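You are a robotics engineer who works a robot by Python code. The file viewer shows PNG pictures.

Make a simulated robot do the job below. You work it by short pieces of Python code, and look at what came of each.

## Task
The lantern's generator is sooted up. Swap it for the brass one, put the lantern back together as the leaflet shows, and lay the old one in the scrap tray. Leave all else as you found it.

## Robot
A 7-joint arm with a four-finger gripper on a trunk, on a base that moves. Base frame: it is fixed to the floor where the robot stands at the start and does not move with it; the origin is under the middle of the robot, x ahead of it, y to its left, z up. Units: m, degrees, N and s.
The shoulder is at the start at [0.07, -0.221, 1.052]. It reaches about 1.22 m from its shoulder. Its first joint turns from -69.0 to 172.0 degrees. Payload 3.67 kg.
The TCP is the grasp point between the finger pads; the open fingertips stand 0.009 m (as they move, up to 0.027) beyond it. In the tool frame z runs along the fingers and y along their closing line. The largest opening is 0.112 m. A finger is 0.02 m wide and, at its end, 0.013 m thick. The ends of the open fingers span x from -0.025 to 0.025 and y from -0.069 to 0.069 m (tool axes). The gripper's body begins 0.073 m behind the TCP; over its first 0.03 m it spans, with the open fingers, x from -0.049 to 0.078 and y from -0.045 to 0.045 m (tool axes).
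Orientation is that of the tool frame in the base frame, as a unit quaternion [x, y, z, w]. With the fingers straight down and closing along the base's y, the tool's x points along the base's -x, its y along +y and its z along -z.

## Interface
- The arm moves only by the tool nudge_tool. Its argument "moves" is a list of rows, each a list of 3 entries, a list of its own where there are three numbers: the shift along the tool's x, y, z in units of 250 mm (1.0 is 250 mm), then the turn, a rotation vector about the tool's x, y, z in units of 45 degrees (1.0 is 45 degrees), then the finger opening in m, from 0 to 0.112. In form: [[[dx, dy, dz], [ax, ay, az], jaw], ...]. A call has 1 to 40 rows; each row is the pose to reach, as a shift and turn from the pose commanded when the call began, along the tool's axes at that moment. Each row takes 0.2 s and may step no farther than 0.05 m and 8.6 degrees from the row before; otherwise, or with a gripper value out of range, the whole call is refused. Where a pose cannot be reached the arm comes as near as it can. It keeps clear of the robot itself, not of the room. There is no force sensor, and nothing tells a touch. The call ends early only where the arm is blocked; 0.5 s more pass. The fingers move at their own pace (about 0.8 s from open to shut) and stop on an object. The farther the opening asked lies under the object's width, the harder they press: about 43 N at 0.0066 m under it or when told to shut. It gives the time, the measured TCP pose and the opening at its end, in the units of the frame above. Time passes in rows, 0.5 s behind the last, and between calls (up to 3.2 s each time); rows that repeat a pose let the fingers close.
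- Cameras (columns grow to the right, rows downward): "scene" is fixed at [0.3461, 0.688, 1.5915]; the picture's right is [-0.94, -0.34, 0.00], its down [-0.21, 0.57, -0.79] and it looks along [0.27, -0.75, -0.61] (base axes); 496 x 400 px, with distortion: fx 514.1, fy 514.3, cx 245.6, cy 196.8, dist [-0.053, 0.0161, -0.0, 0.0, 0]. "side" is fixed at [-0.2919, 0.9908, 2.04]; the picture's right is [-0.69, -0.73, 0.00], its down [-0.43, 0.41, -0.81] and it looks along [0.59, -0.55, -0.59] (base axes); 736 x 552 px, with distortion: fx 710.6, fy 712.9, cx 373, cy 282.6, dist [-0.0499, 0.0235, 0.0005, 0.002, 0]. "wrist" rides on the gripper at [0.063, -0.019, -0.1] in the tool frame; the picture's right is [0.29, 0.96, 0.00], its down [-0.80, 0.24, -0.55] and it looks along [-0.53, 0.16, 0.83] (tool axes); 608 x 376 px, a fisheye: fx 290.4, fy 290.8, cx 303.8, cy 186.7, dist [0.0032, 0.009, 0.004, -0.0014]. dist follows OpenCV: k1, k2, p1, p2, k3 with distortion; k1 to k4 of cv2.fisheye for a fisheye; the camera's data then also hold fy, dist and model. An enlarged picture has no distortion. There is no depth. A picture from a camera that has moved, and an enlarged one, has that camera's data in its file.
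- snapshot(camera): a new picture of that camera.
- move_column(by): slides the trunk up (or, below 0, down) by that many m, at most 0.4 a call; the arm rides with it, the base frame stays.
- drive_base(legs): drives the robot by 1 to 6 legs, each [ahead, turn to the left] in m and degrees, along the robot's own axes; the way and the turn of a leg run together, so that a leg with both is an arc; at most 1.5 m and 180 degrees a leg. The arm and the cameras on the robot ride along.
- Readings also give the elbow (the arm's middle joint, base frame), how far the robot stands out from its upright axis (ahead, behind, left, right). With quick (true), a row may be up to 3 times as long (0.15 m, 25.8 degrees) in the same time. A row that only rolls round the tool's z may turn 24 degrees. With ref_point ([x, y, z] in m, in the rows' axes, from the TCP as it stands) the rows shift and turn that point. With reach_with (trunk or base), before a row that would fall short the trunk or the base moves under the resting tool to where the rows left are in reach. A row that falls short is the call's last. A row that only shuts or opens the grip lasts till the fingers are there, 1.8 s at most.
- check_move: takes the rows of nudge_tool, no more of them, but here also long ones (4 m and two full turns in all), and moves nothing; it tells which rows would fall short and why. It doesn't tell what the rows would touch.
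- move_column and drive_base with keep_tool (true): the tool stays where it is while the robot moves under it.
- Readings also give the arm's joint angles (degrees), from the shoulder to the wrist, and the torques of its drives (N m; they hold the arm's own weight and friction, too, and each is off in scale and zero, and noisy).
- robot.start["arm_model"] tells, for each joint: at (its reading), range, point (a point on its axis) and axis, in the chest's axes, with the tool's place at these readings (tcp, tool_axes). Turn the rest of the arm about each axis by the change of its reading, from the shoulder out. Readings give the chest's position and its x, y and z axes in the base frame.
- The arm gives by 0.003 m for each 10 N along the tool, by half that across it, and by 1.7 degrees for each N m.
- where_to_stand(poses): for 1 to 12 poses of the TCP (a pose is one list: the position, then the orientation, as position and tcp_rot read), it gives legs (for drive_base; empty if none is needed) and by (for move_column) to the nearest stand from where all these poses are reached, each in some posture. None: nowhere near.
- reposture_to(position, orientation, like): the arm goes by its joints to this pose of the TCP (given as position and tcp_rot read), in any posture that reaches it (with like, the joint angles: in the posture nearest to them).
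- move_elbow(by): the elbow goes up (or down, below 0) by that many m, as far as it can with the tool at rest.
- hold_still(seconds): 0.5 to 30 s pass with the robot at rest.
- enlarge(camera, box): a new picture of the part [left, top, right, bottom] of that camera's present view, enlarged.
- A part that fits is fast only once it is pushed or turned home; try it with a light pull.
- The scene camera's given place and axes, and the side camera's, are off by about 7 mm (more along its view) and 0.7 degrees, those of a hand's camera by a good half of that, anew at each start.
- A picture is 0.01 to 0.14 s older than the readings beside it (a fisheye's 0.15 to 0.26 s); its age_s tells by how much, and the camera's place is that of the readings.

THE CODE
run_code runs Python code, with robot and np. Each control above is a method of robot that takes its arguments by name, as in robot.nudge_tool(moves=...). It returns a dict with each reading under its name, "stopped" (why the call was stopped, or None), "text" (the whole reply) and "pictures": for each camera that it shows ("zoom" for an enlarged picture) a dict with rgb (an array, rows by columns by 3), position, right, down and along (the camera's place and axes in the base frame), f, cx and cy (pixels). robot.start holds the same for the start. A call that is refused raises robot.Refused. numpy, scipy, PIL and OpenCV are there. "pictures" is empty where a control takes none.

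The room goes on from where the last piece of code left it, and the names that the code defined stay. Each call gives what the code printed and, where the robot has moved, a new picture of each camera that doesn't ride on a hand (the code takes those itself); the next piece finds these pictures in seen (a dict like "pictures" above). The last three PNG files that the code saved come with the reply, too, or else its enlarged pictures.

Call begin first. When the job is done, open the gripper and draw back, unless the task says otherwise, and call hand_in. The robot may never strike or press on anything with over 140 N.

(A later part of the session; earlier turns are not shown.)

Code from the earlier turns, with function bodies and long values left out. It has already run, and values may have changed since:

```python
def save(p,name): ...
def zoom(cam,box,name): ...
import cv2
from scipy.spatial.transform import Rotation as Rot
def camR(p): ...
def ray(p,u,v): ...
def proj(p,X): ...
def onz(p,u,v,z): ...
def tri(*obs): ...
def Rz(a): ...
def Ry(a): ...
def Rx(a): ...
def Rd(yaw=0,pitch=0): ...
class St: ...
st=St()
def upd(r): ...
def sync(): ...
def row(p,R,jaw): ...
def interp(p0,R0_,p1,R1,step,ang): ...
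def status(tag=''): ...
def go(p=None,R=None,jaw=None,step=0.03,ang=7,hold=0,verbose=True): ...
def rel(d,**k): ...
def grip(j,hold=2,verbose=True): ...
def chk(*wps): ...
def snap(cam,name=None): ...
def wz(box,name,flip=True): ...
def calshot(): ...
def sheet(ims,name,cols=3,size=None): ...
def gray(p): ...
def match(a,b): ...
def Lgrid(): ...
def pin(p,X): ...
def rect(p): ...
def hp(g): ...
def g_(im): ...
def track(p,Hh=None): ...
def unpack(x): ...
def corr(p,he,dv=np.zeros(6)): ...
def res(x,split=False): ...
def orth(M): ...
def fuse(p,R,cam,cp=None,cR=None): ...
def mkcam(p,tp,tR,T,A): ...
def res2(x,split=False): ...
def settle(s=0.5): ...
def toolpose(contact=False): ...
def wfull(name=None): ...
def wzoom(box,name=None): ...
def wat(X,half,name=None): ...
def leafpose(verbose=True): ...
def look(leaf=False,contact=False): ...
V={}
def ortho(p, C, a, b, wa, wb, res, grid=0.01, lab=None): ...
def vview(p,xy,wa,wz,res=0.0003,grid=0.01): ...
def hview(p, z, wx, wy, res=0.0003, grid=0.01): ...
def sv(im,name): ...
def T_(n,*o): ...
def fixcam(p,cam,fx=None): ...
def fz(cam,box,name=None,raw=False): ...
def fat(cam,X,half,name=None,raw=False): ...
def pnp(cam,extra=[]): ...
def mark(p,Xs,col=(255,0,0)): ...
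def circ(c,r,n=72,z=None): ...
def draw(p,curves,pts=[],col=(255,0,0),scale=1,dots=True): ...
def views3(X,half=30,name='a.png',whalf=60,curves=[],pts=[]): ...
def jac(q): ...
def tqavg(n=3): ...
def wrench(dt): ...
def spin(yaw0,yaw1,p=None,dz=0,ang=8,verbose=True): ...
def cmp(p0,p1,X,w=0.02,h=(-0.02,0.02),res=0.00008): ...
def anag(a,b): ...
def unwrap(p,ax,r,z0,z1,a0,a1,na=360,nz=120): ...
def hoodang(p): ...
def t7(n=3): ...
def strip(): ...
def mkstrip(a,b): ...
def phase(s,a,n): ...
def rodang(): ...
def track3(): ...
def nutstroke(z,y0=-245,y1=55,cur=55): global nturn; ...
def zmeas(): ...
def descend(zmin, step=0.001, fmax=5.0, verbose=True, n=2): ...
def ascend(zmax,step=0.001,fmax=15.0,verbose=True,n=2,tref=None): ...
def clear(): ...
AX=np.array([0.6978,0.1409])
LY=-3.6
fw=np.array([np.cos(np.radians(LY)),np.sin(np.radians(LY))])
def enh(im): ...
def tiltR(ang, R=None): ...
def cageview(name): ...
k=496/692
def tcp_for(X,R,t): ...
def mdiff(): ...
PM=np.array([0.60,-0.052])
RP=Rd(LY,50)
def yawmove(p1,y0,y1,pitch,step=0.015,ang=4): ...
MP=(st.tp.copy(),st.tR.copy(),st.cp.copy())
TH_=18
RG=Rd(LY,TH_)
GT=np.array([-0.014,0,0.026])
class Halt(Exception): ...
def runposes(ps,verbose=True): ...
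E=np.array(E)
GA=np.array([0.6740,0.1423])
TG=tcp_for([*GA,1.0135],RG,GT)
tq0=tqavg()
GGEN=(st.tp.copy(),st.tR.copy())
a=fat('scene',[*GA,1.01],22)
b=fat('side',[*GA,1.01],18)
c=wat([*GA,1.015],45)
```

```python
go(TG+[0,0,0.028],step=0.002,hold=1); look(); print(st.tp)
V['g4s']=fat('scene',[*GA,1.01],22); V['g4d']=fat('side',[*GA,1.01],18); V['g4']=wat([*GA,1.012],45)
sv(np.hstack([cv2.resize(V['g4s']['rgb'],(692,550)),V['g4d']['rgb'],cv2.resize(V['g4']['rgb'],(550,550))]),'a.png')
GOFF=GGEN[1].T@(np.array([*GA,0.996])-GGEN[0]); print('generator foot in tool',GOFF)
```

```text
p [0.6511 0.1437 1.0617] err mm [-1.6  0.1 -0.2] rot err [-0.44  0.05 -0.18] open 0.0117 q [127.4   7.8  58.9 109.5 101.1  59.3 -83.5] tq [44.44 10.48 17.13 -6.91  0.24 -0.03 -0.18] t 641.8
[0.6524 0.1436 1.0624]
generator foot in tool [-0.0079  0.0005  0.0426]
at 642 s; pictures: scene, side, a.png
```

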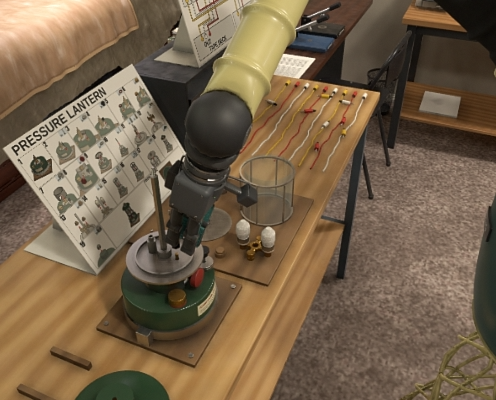

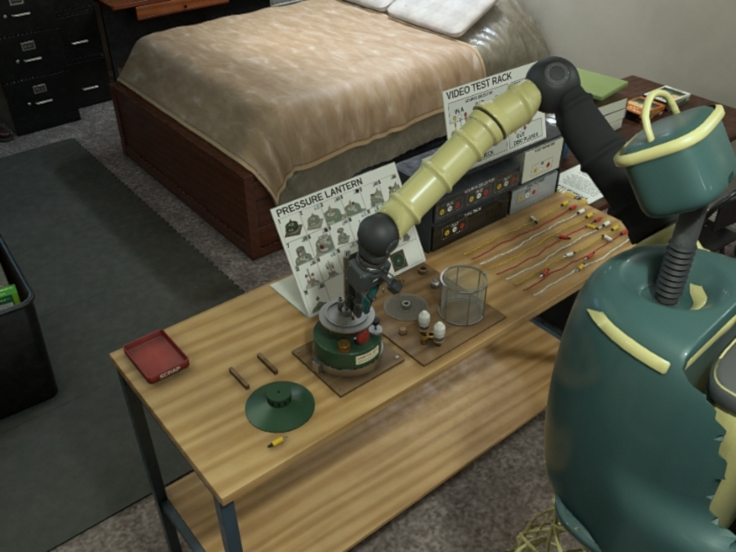

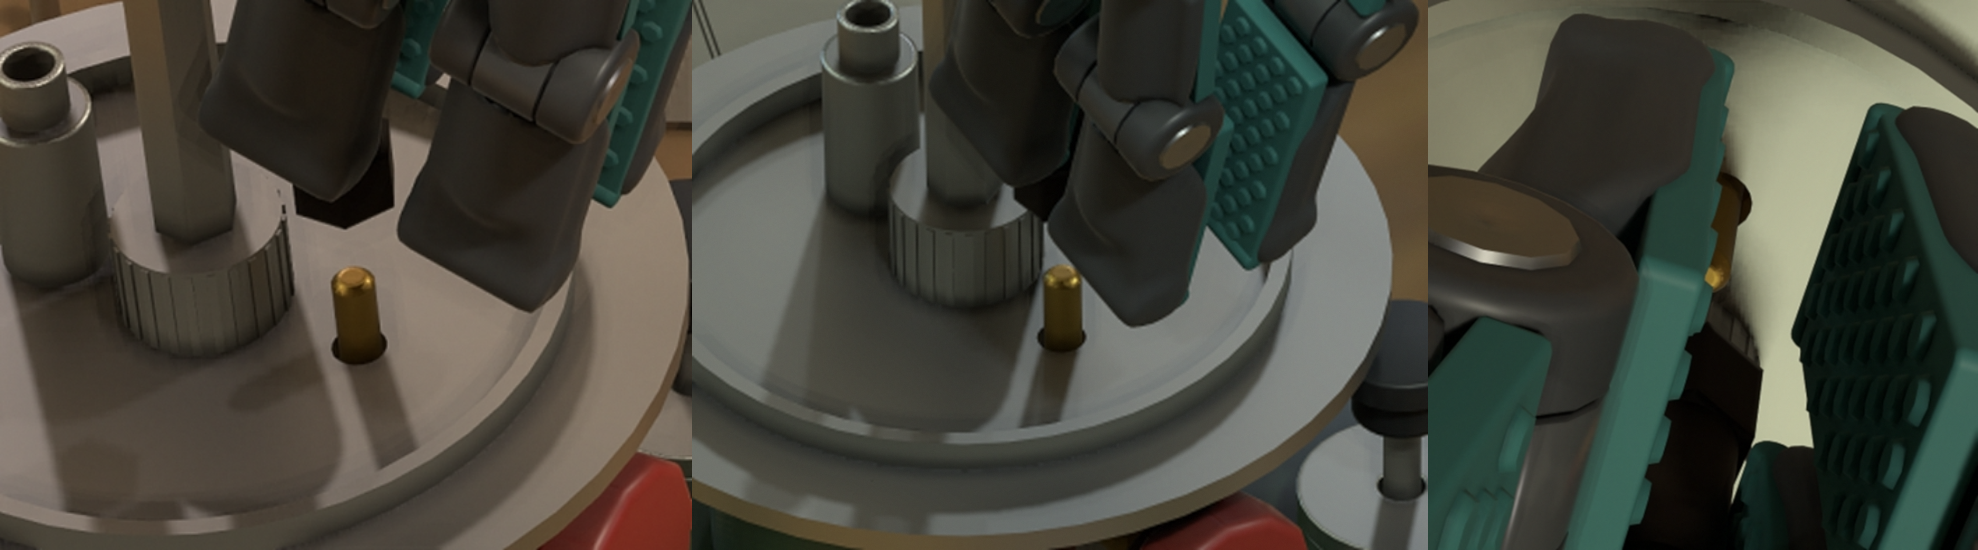

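```python
print('spigot tip',tri((V['g4s'],353*k,274*k),(V['g4d'],1062-692,271)))
POLD=np.array([0.775,-0.012]); TO=tcp_for([*POLD,0.868],RG,GOFF); print(TO)
go([0.615,0.145,1.09],step=0.01,verbose=False); go([0.63,0.0,1.10],step=0.02,verbose=False)
go([*TO[:2],1.06],step=0.02,verbose=False); go([*TO[:2],0.94],step=0.015,verbose=False); go(TO+[0,0,0.005],step=0.006,hold=1)
descend(TO[2]-0.005,fmax=3)
views3([*POLD,0.885],half=25,whalf=45,name='a.png')
```

```text
spigot tip (array([0.6734, 0.1422, 1.0097]), [0.0001, 0.0001])
[ 0.7544 -0.0112  0.906 ]
 p [ 0.7549 -0.0118  0.9127] err mm [ 0.5 -0.6  1.7] rot err [-0.35  0.05 -0.05] open 0.0117 q [116.3  18.7  46.7 106.5  86.   50.3 -90.4] tq [49.91  4.03 17.1  -3.68  0.25 -0.27 -0.16] t 650.9
contact 910.0:z912.4 F0.8 | 909.0:z910.2 F0.7 | 908.0:z909.0 F-0.8 | 907.0:z908.1 F0.6 | 906.0:z909.3 F0.2 | 905.0:z906.1 F0.4 | 904.0:z905.1 F1.3 | 903.0:z905.1 F4.0 [ 0.7546 -0.0104  0.9046]
at 660 s; pictures: scene, side, a.png
```

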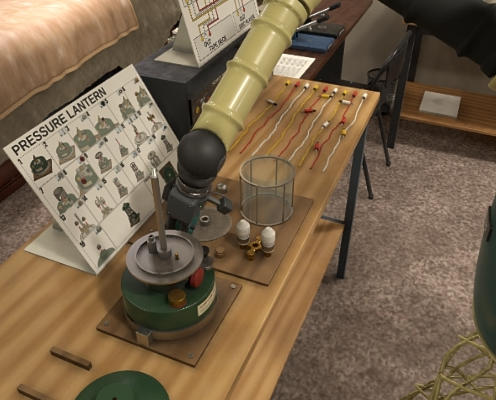

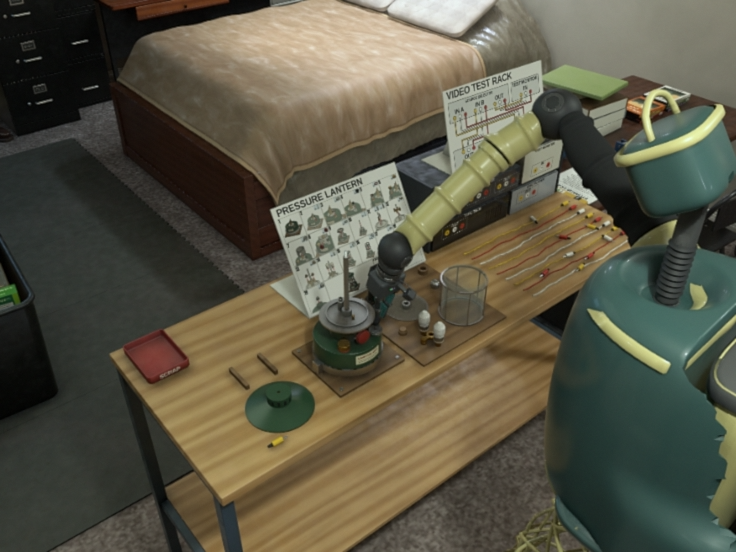

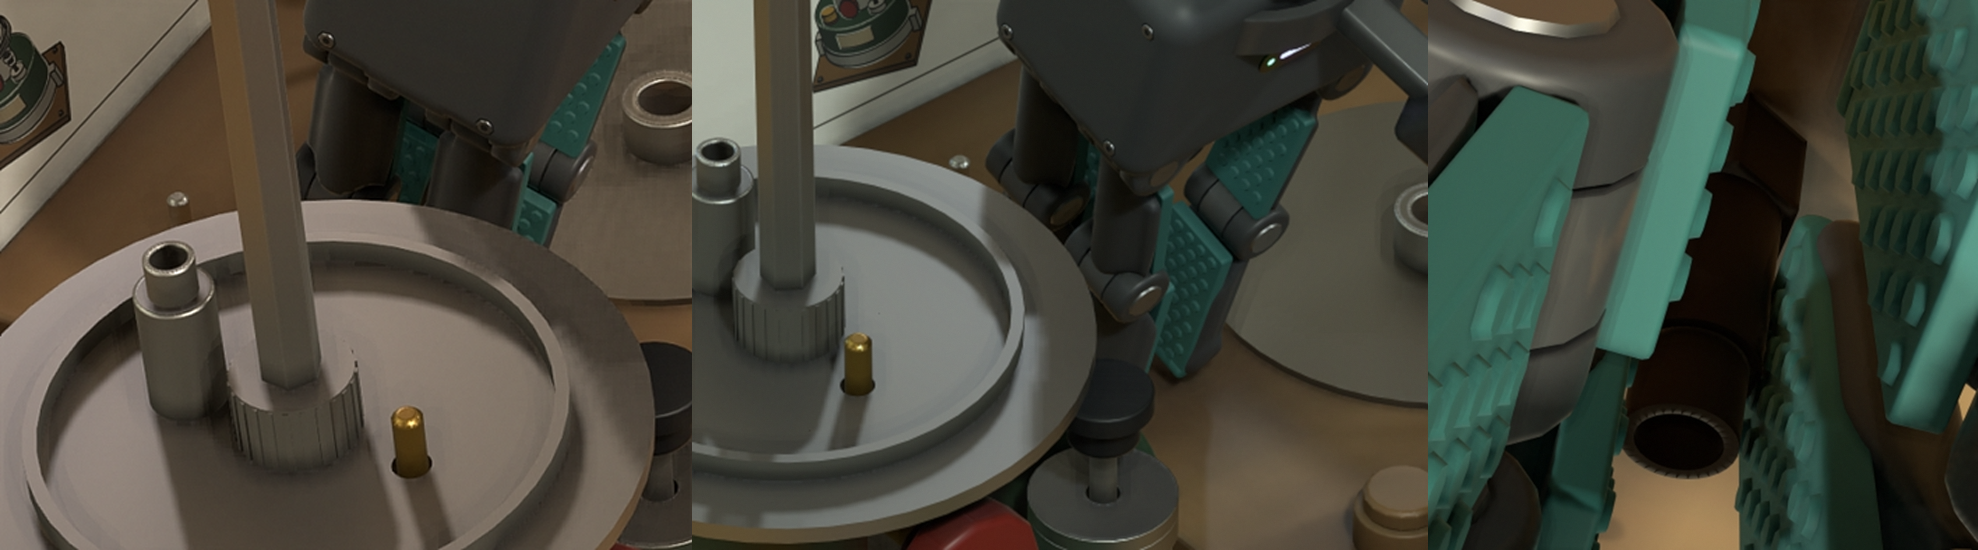

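```python
go([*TO[:2],0.9045],step=0.002,verbose=False); grip(0.015,hold=1,verbose=False); grip(0.028,hold=2,verbose=False)
go(st.cp+[0,0,0.03],step=0.006,verbose=False); go(st.cp+[-0.01,0,0.03],step=0.01,verbose=False); look(); V['old_park']=wat([*POLD,0.885],45,'b.png')
NG=np.array([0.819,-0.155]); RN=Rd(-35,TH_); TN=tcp_for([*NG,0.8855],RN,GT); print(TN)
go([0.76,-0.06,1.0],step=0.02,verbose=False)
go(TN-0.06*RN[:,2]+[0,0,0.01],RN,step=0.015,hold=1); look(True); V['n1']=wat([*NG,0.885],40)
go(TN-0.03*RN[:,2],step=0.01,hold=1); look(True); V['n2']=wat([*NG,0.885],45)
sheet([enh(hview(V[n],0.902,(NG[0]-0.015,NG[0]+0.015),(NG[1]-0.015,NG[1]+0.015),0.00006,0.005)) for n in ('gen1','n1','n2')],'a.png',3)
save(V['n2'],'c.png')
```

```text
[ 0.8015 -0.1428  0.9059]
 p [ 0.7876 -0.1321  0.9729] err mm [ 1.3  0.  -0.1] rot err [0.18 0.22 0.15] open 0.0277 q [122.5  25.2  43.1 104.   94.8  58.5 -75.3] tq [48.88 -0.13 17.29 -5.09  0.32 -0.05 -0.16] t 667.6
leaf 13 corr [ 0.0887 -1.0317  0.5891] [ 0.0733  0.0427 -0.0023] rms 0.16744564526493022
 p [ 0.7936 -0.137   0.9368] err mm [-0.3  0.4  2.4] rot err [0.02 0.16 0.25] open 0.0277 q [119.6  24.6  41.7 102.7  92.3  56.4 -74.3] tq [49.69  0.81 16.88 -4.3   0.14 -0.14 -0.13] t 669.3
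leaf failed ValueError('operands could not be broadcast together with shapes (0,2) (0,) ')
at 670 s; pictures: scene, side, b.png, a.png, c.png
```

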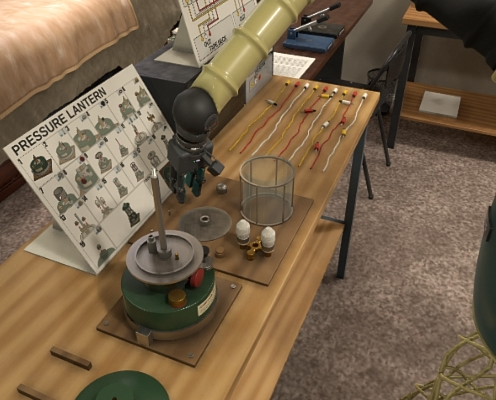

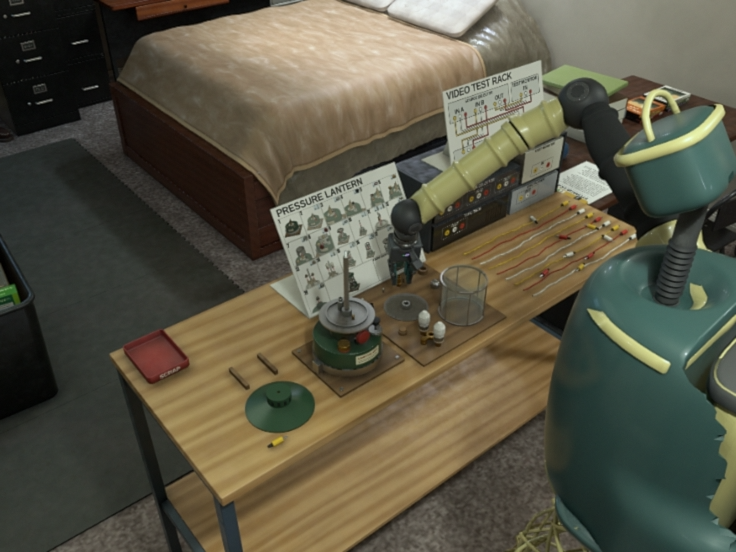

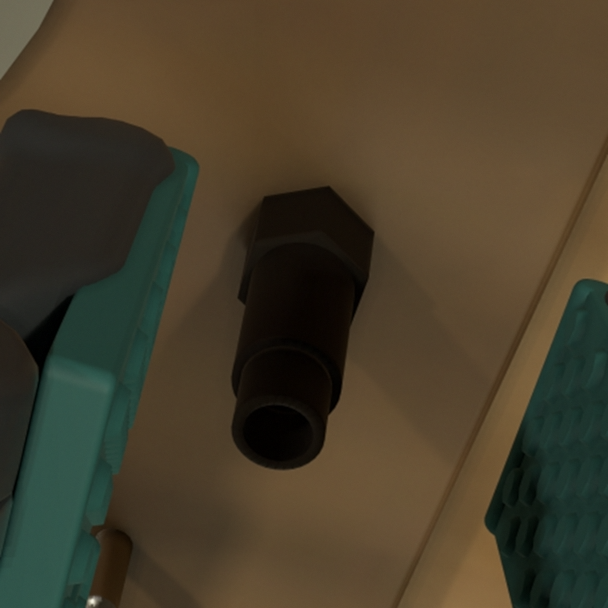

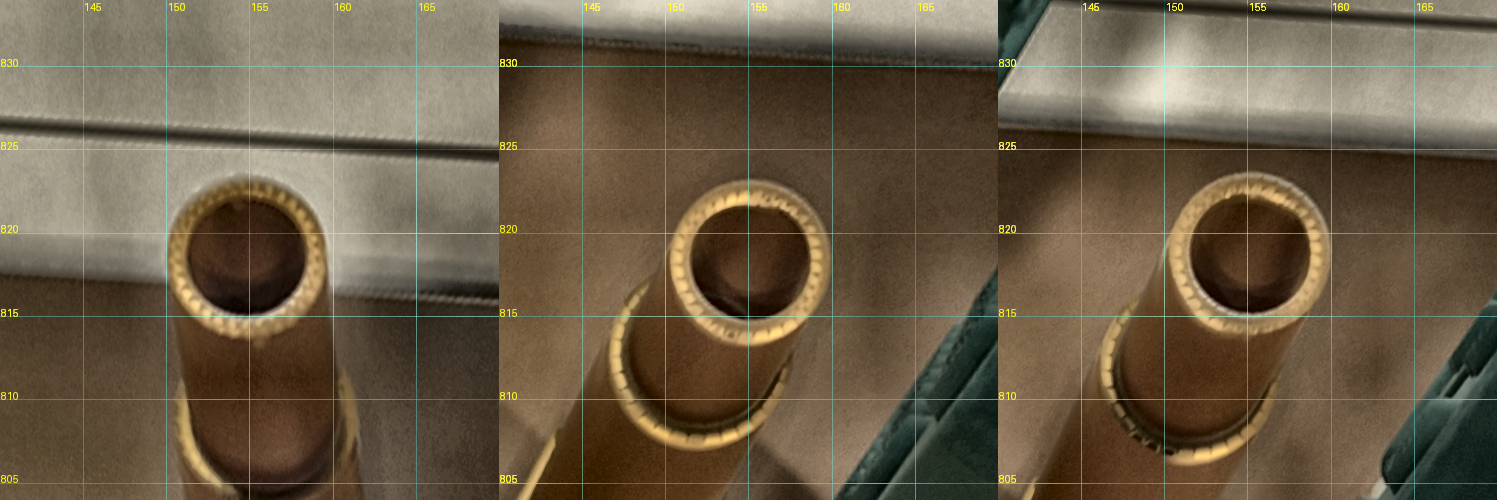

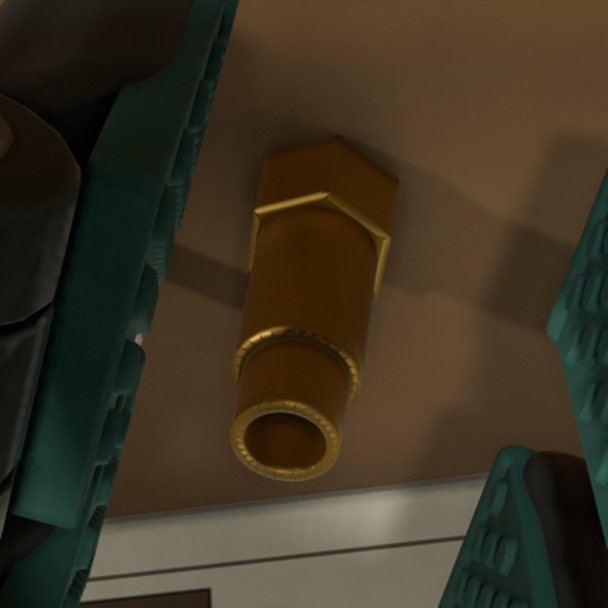

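```python
NG=np.array([0.8186,-0.1550]); TN=tcp_for([*NG,0.8845],RN,GT); print(TN)
go(TN+[0,0,0.012],jaw=0.024,step=0.004,verbose=False); descend(TN[2],step=0.003,fmax=4)
look(); print(st.tp); tq0=tqavg(2); V['n3']=wat([*NG,0.885],45)
grip(0.015,hold=1,verbose=False); grip(0.004,hold=2); toolpose(True); NGG=(st.tp.copy(),st.tR.copy()); print(NGG)
NOFF=NGG[1].T@(np.array([*NG,0.867])-NGG[0]); print(NOFF,GOFF)
ascend(TN[2]+0.006,step=0.002,fmax=10,tref=tq0)
go(TN+[0,0,0.03],step=0.004,hold=1); look()
def inhand(p,name=None):
    return p
V['n4']=wat(st.tp+st.tR@(GOFF+[-0.006,0,-0.018]),45)
views3([*NG,0.90],half=25,whalf=45,name='a.png')
```

```text
[ 0.8011 -0.1428  0.9049]
no contact 913.9:z915.2 F0.0 | 910.9:z911.8 F0.2 | 907.9:z910.1 F0.2 | 904.9:z906.3 F-0.5 [ 0.8014 -0.1424  0.9061]
[ 0.8013 -0.1425  0.9059]
 p [ 0.8015 -0.1427  0.9059] err mm [0.4 0.1 1. ] rot err [0.02 0.16 0.25] open 0.0117 q [117.3  24.1  40.9 101.2  90.7  54.8 -73.9] tq [49.93  0.02 16.93 -4.04  0.22 -0.14 -0.15] t 680.0
(array([ 0.8014, -0.1421,  0.9057]), array([[-0.7824,  0.5702,  0.2505],
       [ 0.5427,  0.8215, -0.1749],
       [-0.3056, -0.0009, -0.9522]]))
[-0.0086 -0.0008  0.0434] [-0.0079  0.0005  0.0426]
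free 906.9:z908.7 F-0.4 | 908.9:z910.4 F-0.4 | 910.9:z911.9 F-0.4 [ 0.8026 -0.1425  0.9117]
 p [ 0.8019 -0.1415  0.9363] err mm [0.8 1.3 1.4] rot err [0.16 0.23 0.26] open 0.0117 q [119.4  24.8  41.8 101.7  92.8  56.4 -75.6] tq [49.5   0.04 17.58 -5.64  0.17 -0.04 -0.19] t 684.5
at 685 s; pictures: scene, side, a.png
```

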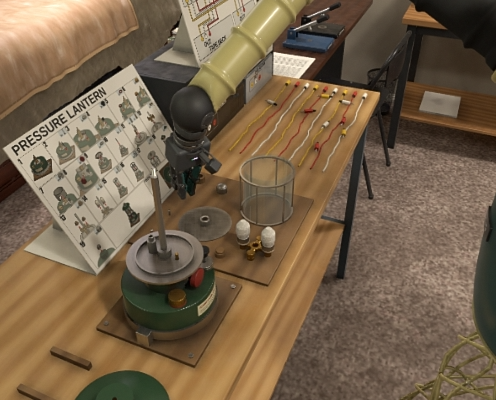

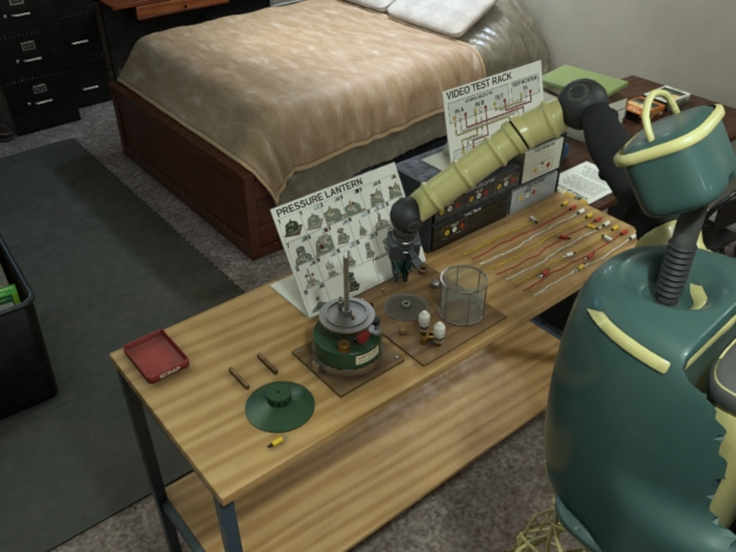

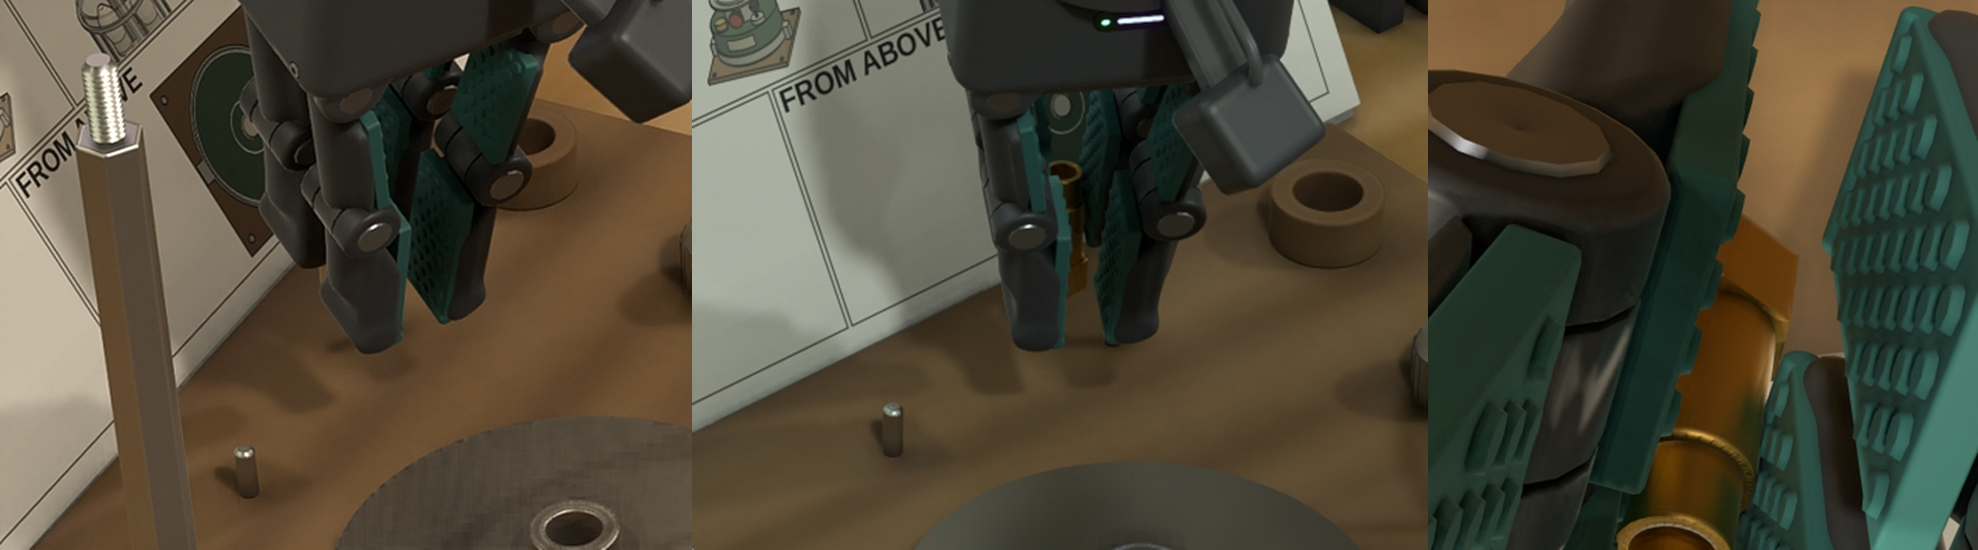

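```python
def toolplane(p,y=0.0,wx=(-0.035,0.01),wz=(-0.05,0.0),res=0.0001):
    return enh(ortho(p,p['tp']+p['tR']@[0,y,0],p['tR'][:,0],-p['tR'][:,2],wx,wz,res,0.005))
def toolz(p,o,R,z,w=0.012):
    # plane square to the part's axis, in tool coordinates
    ax=R.T@np.array([0,0,1.]); a=np.array([0,1.,0]); b=np.cross(ax,a)
    return enh(ortho(p,p['tp']+p['tR']@(o+ax*z),p['tR']@a,p['tR']@b,(-w,w),(-w,w),0.00005,0.002))
sheet([toolz(V[n],np.array([GOFF[0],0,GOFF[2]]),RG,z) for z in (0.035,0.0) for n in ('g3','n4')],'b.png',2)
go([0.78,-0.12,1.10],step=0.02,verbose=False)
go([0.63,0.0,1.10],RG,step=0.02,verbose=False); go([0.615,0.145,1.09],step=0.02,verbose=False)
SP=np.array([0.6737,0.1422]); NOFF2=np.array([NOFF[0],0,NOFF[2]])
TI=tcp_for([*SP,0.996],RG,NOFF2); print(TI)
go(TI+[0,0,0.035],step=0.01,verbose=False); go(TI+[0,0,0.019],step=0.004,hold=2); look(); print(st.tp,st.tp+st.tR@NOFF2)
def genviews(name):
    a=fat('scene',[*GA,1.01],22); b=fat('side',[*GA,1.01],18); c=wat([*GA,1.012],45)
    sheet([vview(a,SP,(-0.02,0.02),(0.985,1.035),0.00008,0.005),vview(b,SP,(-0.02,0.02),(0.985,1.035),0.00008,0.005),vview(c,SP,(-0.02,0.02),(0.985,1.035),0.00008,0.005)],name,3); return a,b,c
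genviews('a.png');
```

```text
[0.6521 0.1436 1.0346]
 p [0.6522 0.1442 1.0543] err mm [0.1 0.6 0.7] rot err [-0.01  0.04  0.  ] open 0.0117 q [126.7   7.8  58.6 109.7 100.1  58.7 -82.9] tq [44.62 10.13 17.35 -6.1   0.16 -0.15 -0.11] t 694.4
[0.6523 0.1436 1.0544] [0.6738 0.1423 1.0157]
at 695 s; pictures: scene, side, b.png, a.png
```

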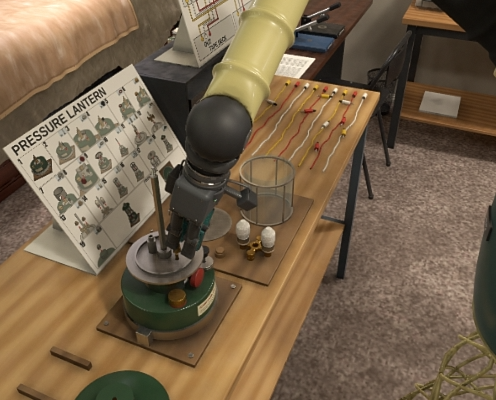

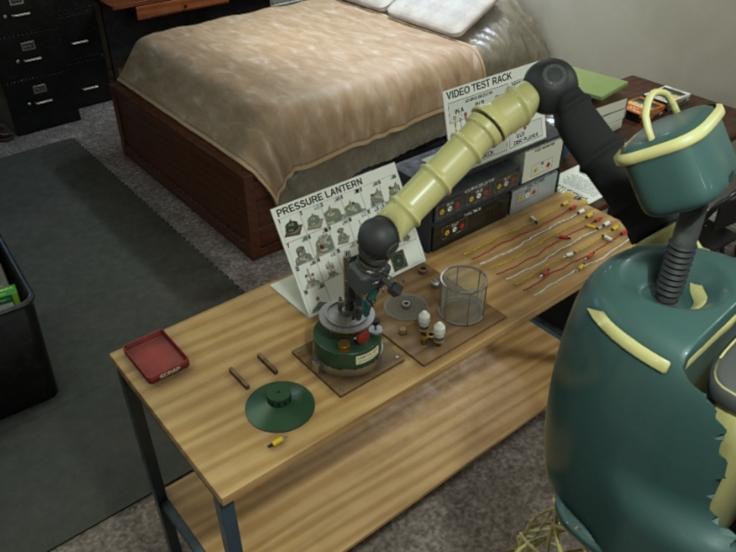

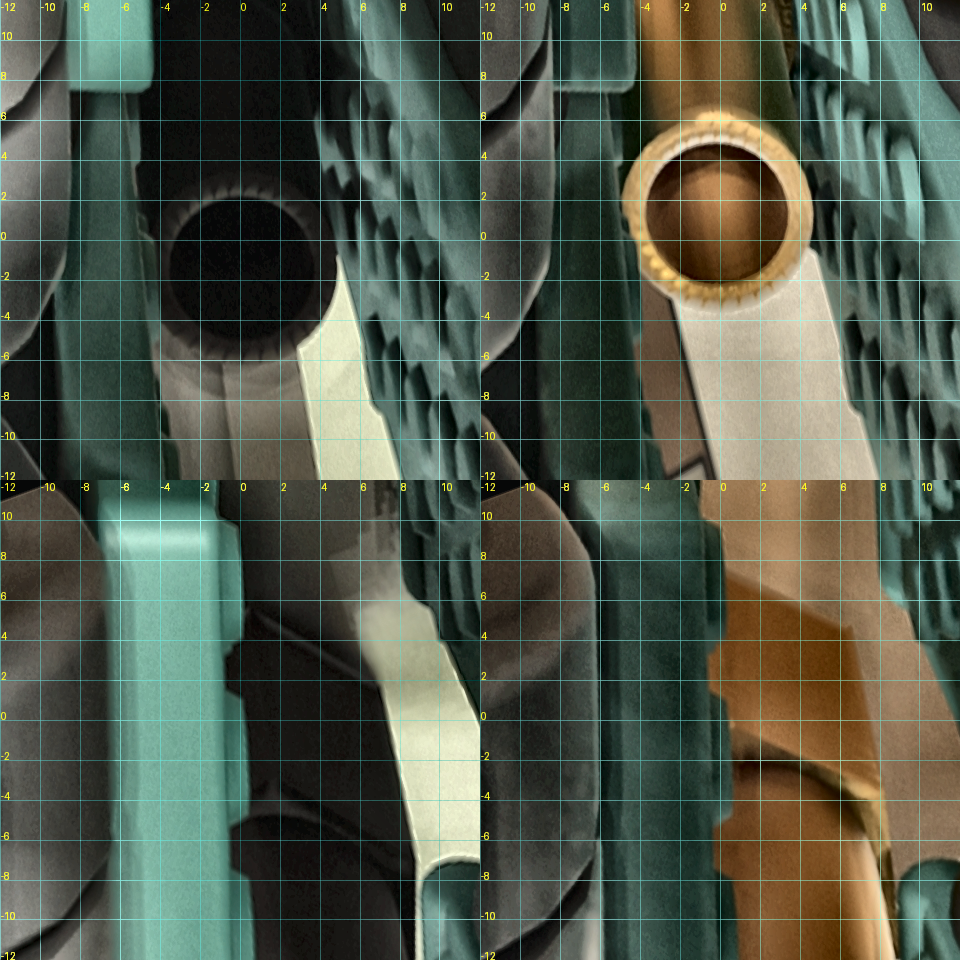

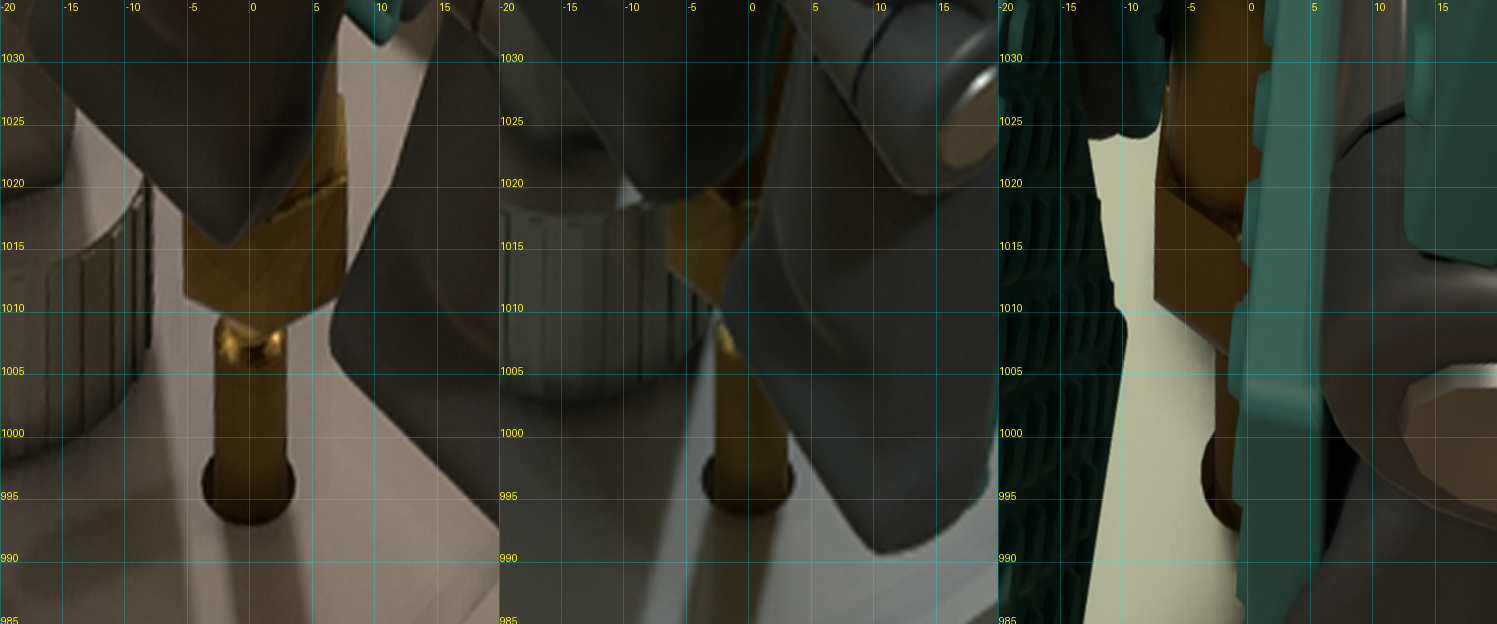

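```python
TI=TI+[0.0016,-0.0003,0]
go(TI+[0,0,0.0165],step=0.002,hold=2); look(); print(st.tp)
genviews('a.png');
```

```text
p [0.6547 0.144  1.0511] err mm [ 1.   0.7 -0. ] rot err [-0.01  0.04  0.  ] open 0.0117 q [126.4   7.7  58.4 109.5  99.9  58.5 -82.9] tq [44.28  9.17 16.89 -6.05  0.04 -0.2  -0.18] t 695.8
[0.6544 0.1434 1.0508]
at 696 s; pictures: scene, side, a.png
```

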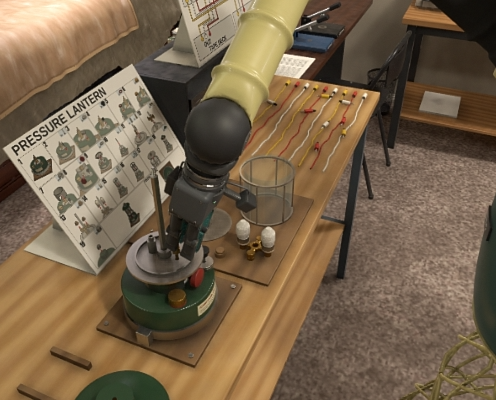

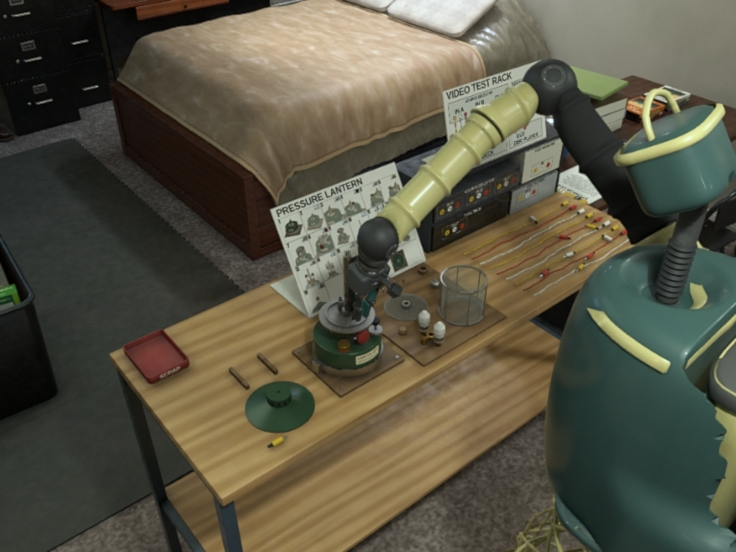

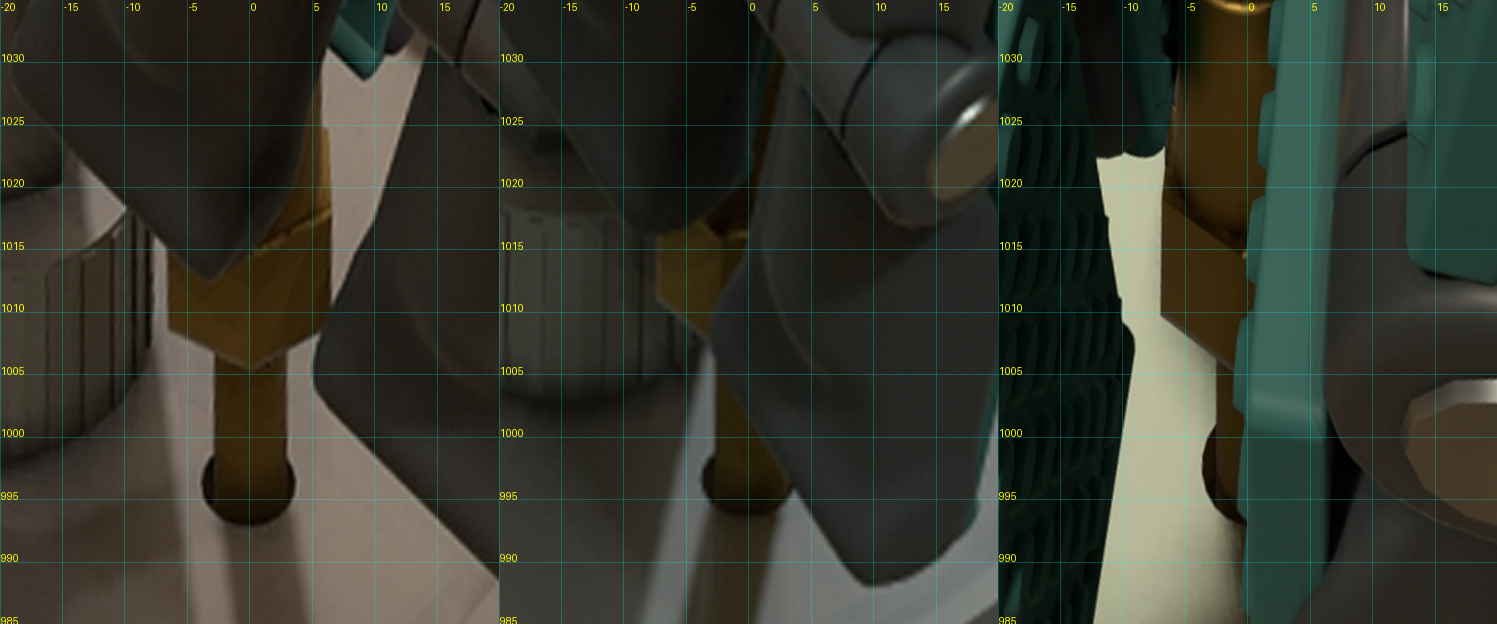

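```python
descend(TI[2]-0.004,step=0.001,fmax=6)
print(st.tp+st.tR@NOFF2)
genviews('a.png');
```

```text
contact 1050.1:z1051.2 F0.3 | 1049.1:z1050.4 F-0.3 | 1048.1:z1047.8 F-0.2 | 1047.1:z1047.4 F0.6 | 1046.1:z1046.0 F-0.6 | 1045.1:z1045.0 F0.3 | 1044.1:z1045.0 F0.1 | 1043.1:z1042.8 F0.3 | 1042.1:z1041.5 F0.4 | 1041.1:z1041.1 F0.6 | 1040.1:z1039.7 F0.1 | 1039.1:z1040.0 F-0.3 | 1038.1:z1037.3 F-0.3 | 1037.1:z1037.4 F-0.2 | 1036.1:z1034.6 F-0.5 | 1035.1:z1034.4 F2.5 | 1034.1:z1034.4 F3.8 | 1033.1:z1034.3 F6.2 [0.654  0.1442 1.0341]
[0.6756 0.1429 0.9955]
at 714 s; pictures: scene, side, a.png
```

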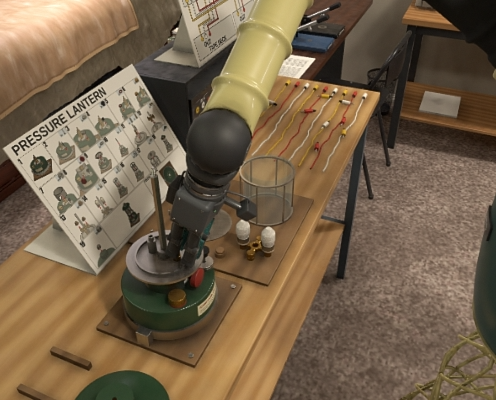

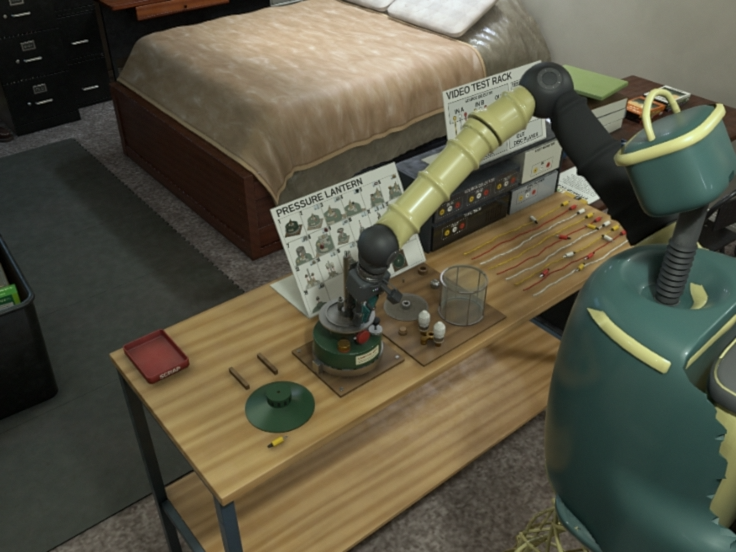

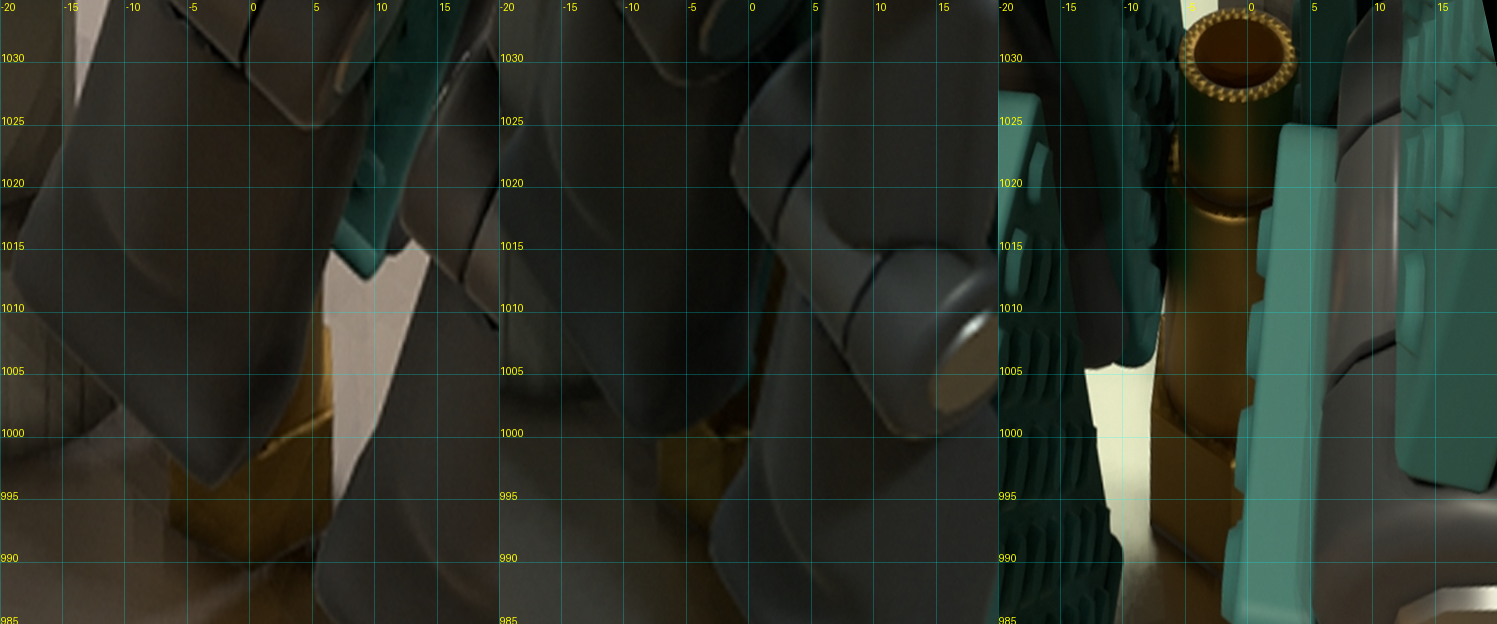

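```python
go([*TI[:2],1.0338],step=0.002,verbose=False); grip(0.015,hold=1,verbose=False); grip(0.028,hold=2,verbose=False)
go(st.cp+[0,0,0.025],step=0.005,verbose=False); go(TG-0.05*RG[:,2]+[-0.006,0,0],step=0.01,hold=1); look()
c=wat([*GA,1.015],45)
go([0.58,0.12,1.12],step=0.02); 
a=fat('scene',[*GA,1.01],22); b=fat('side',[*GA,1.01],18)
sheet([vview(p,SP,(-0.015,0.015),(0.985,1.04),0.0001,0.005) for p in (V['g0s'],a,V['g0d'],b)]+[enh(vview(p,SP,(-0.015,0.015),(0.985,1.04),0.0001,0.005)) for p in (V['g1'],c)],'a.png',6)
sv(np.hstack([cv2.resize(a['rgb'],(692,550)),b['rgb']]),'b.png')
```

```text
p [0.6322 0.1452 1.0813] err mm [ 0.9  0.6 -0.2] rot err [-0.03 -0.19  0.11] open 0.0276 q [128.9   8.6  60.5 111.7 101.8  60.2 -82.1] tq [42.51 10.39 16.81 -7.13  0.33  0.03 -0.16] t 719.3
 p [0.5818 0.1202 1.1201] err mm [1.8 0.2 0.1] rot err [-0.03 -0.19  0.11] open 0.0276 q [133.6  12.2  63.1 118.6 104.2  61.9 -79.9] tq [38.79  8.27 16.02 -7.25  0.23 -0.03 -0.16] t 721.0
at 721 s; pictures: scene, side, a.png, b.png
```

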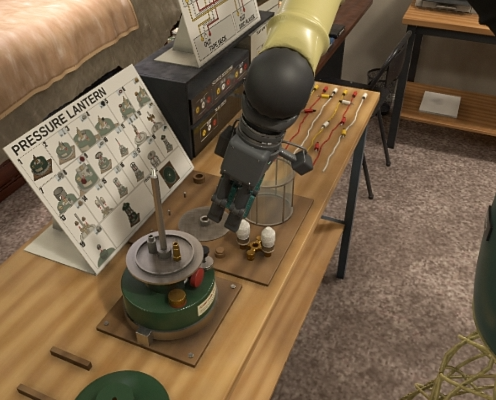

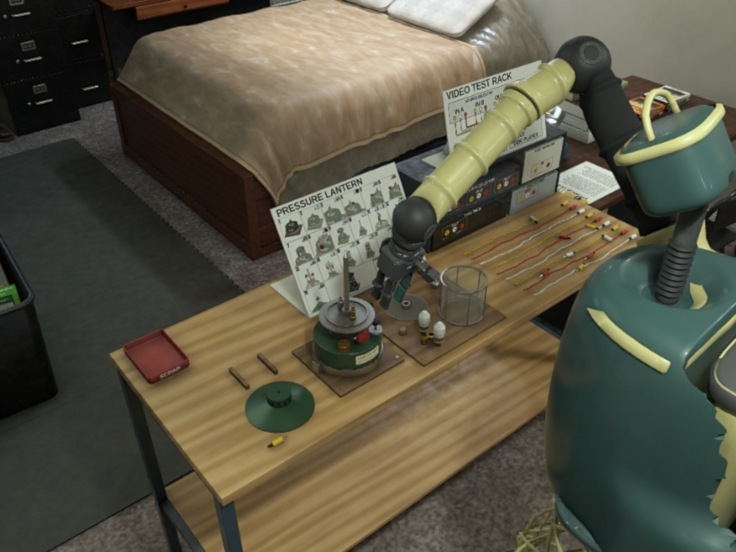

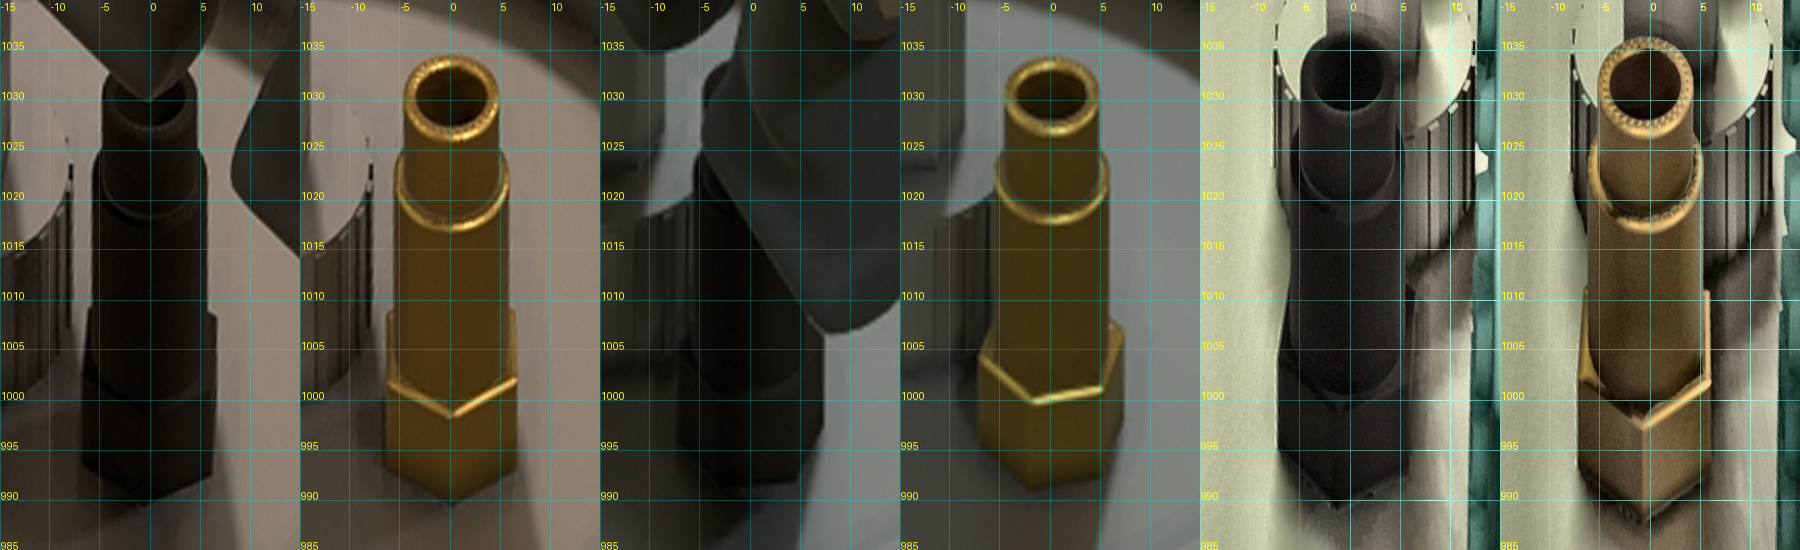

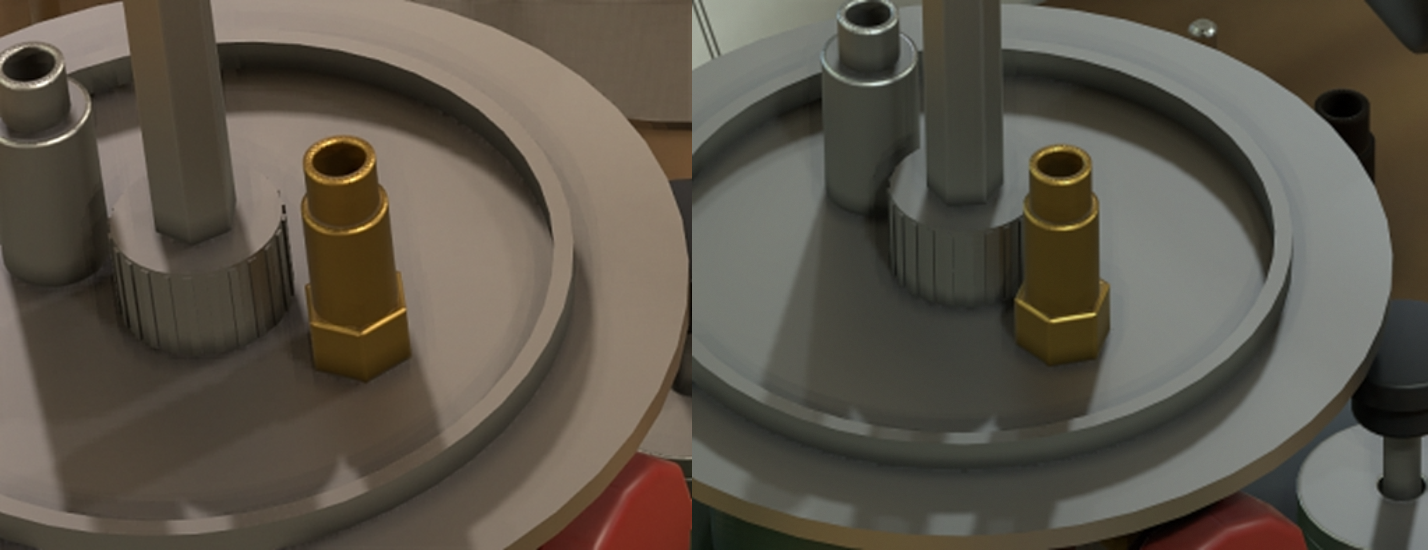

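```python
print(MP[0],MP[2])
TP2=np.array([0.5993,-0.0522,0.9030])
chk(([0.61,-0.05,1.08],Rd(LY,35)),([0.605,-0.052,1.0],RP),(TP2,RP))
go([0.61,-0.05,1.08],Rd(LY,35),jaw=0.08,step=0.02,verbose=False)
go([0.603,-0.052,1.0],RP,step=0.015,ang=4); go([*TP2[:2],0.93],step=0.01,verbose=False); go([*TP2[:2],0.912],step=0.005,verbose=False)
descend(TP2[2]+0.0005,step=0.003,fmax=4)
look(); print(st.tp,st.tR); c=mdiff()
def anag2(a,b): 
    return np.dstack([gray(dict(rgb=enh(a['rgb'])))]+[gray(dict(rgb=enh(b['rgb'])))]*2)
sheet([anag2(V['m_grip'],c),anag2(V['m_rel'],c)],'a.png',2)
```

```text
[ 0.5992 -0.0521  0.9034] [ 0.5991 -0.0524  0.9028]
every row is in reach
 p [ 0.6043 -0.0525  1.0004] err mm [ 1.3 -0.5  0.4] rot err [-0.14  0.05  0.12] open 0.08 q [127.8  19.3  42.6 140.1  42.4  72.  -43.3] tq [38.65  2.49 13.53 -1.08 -0.21  0.68 -0.1 ] t 724.9
no contact 909.0:z909.5 F-1.5 | 906.0:z905.6 F-1.8 | 903.5:z903.0 F-0.7 [ 0.6006 -0.0518  0.9035]
[ 0.6003 -0.0519  0.9035] [[-0.6415  0.0607  0.7647]
 [ 0.0386  0.9982 -0.0469]
 [-0.7662 -0.0006 -0.6427]]
in-hand shift px [(2, 3, 0.87), (6, -15, 0.22), (7, 4, 0.24)]
at 733 s; pictures: scene, side, a.png
```

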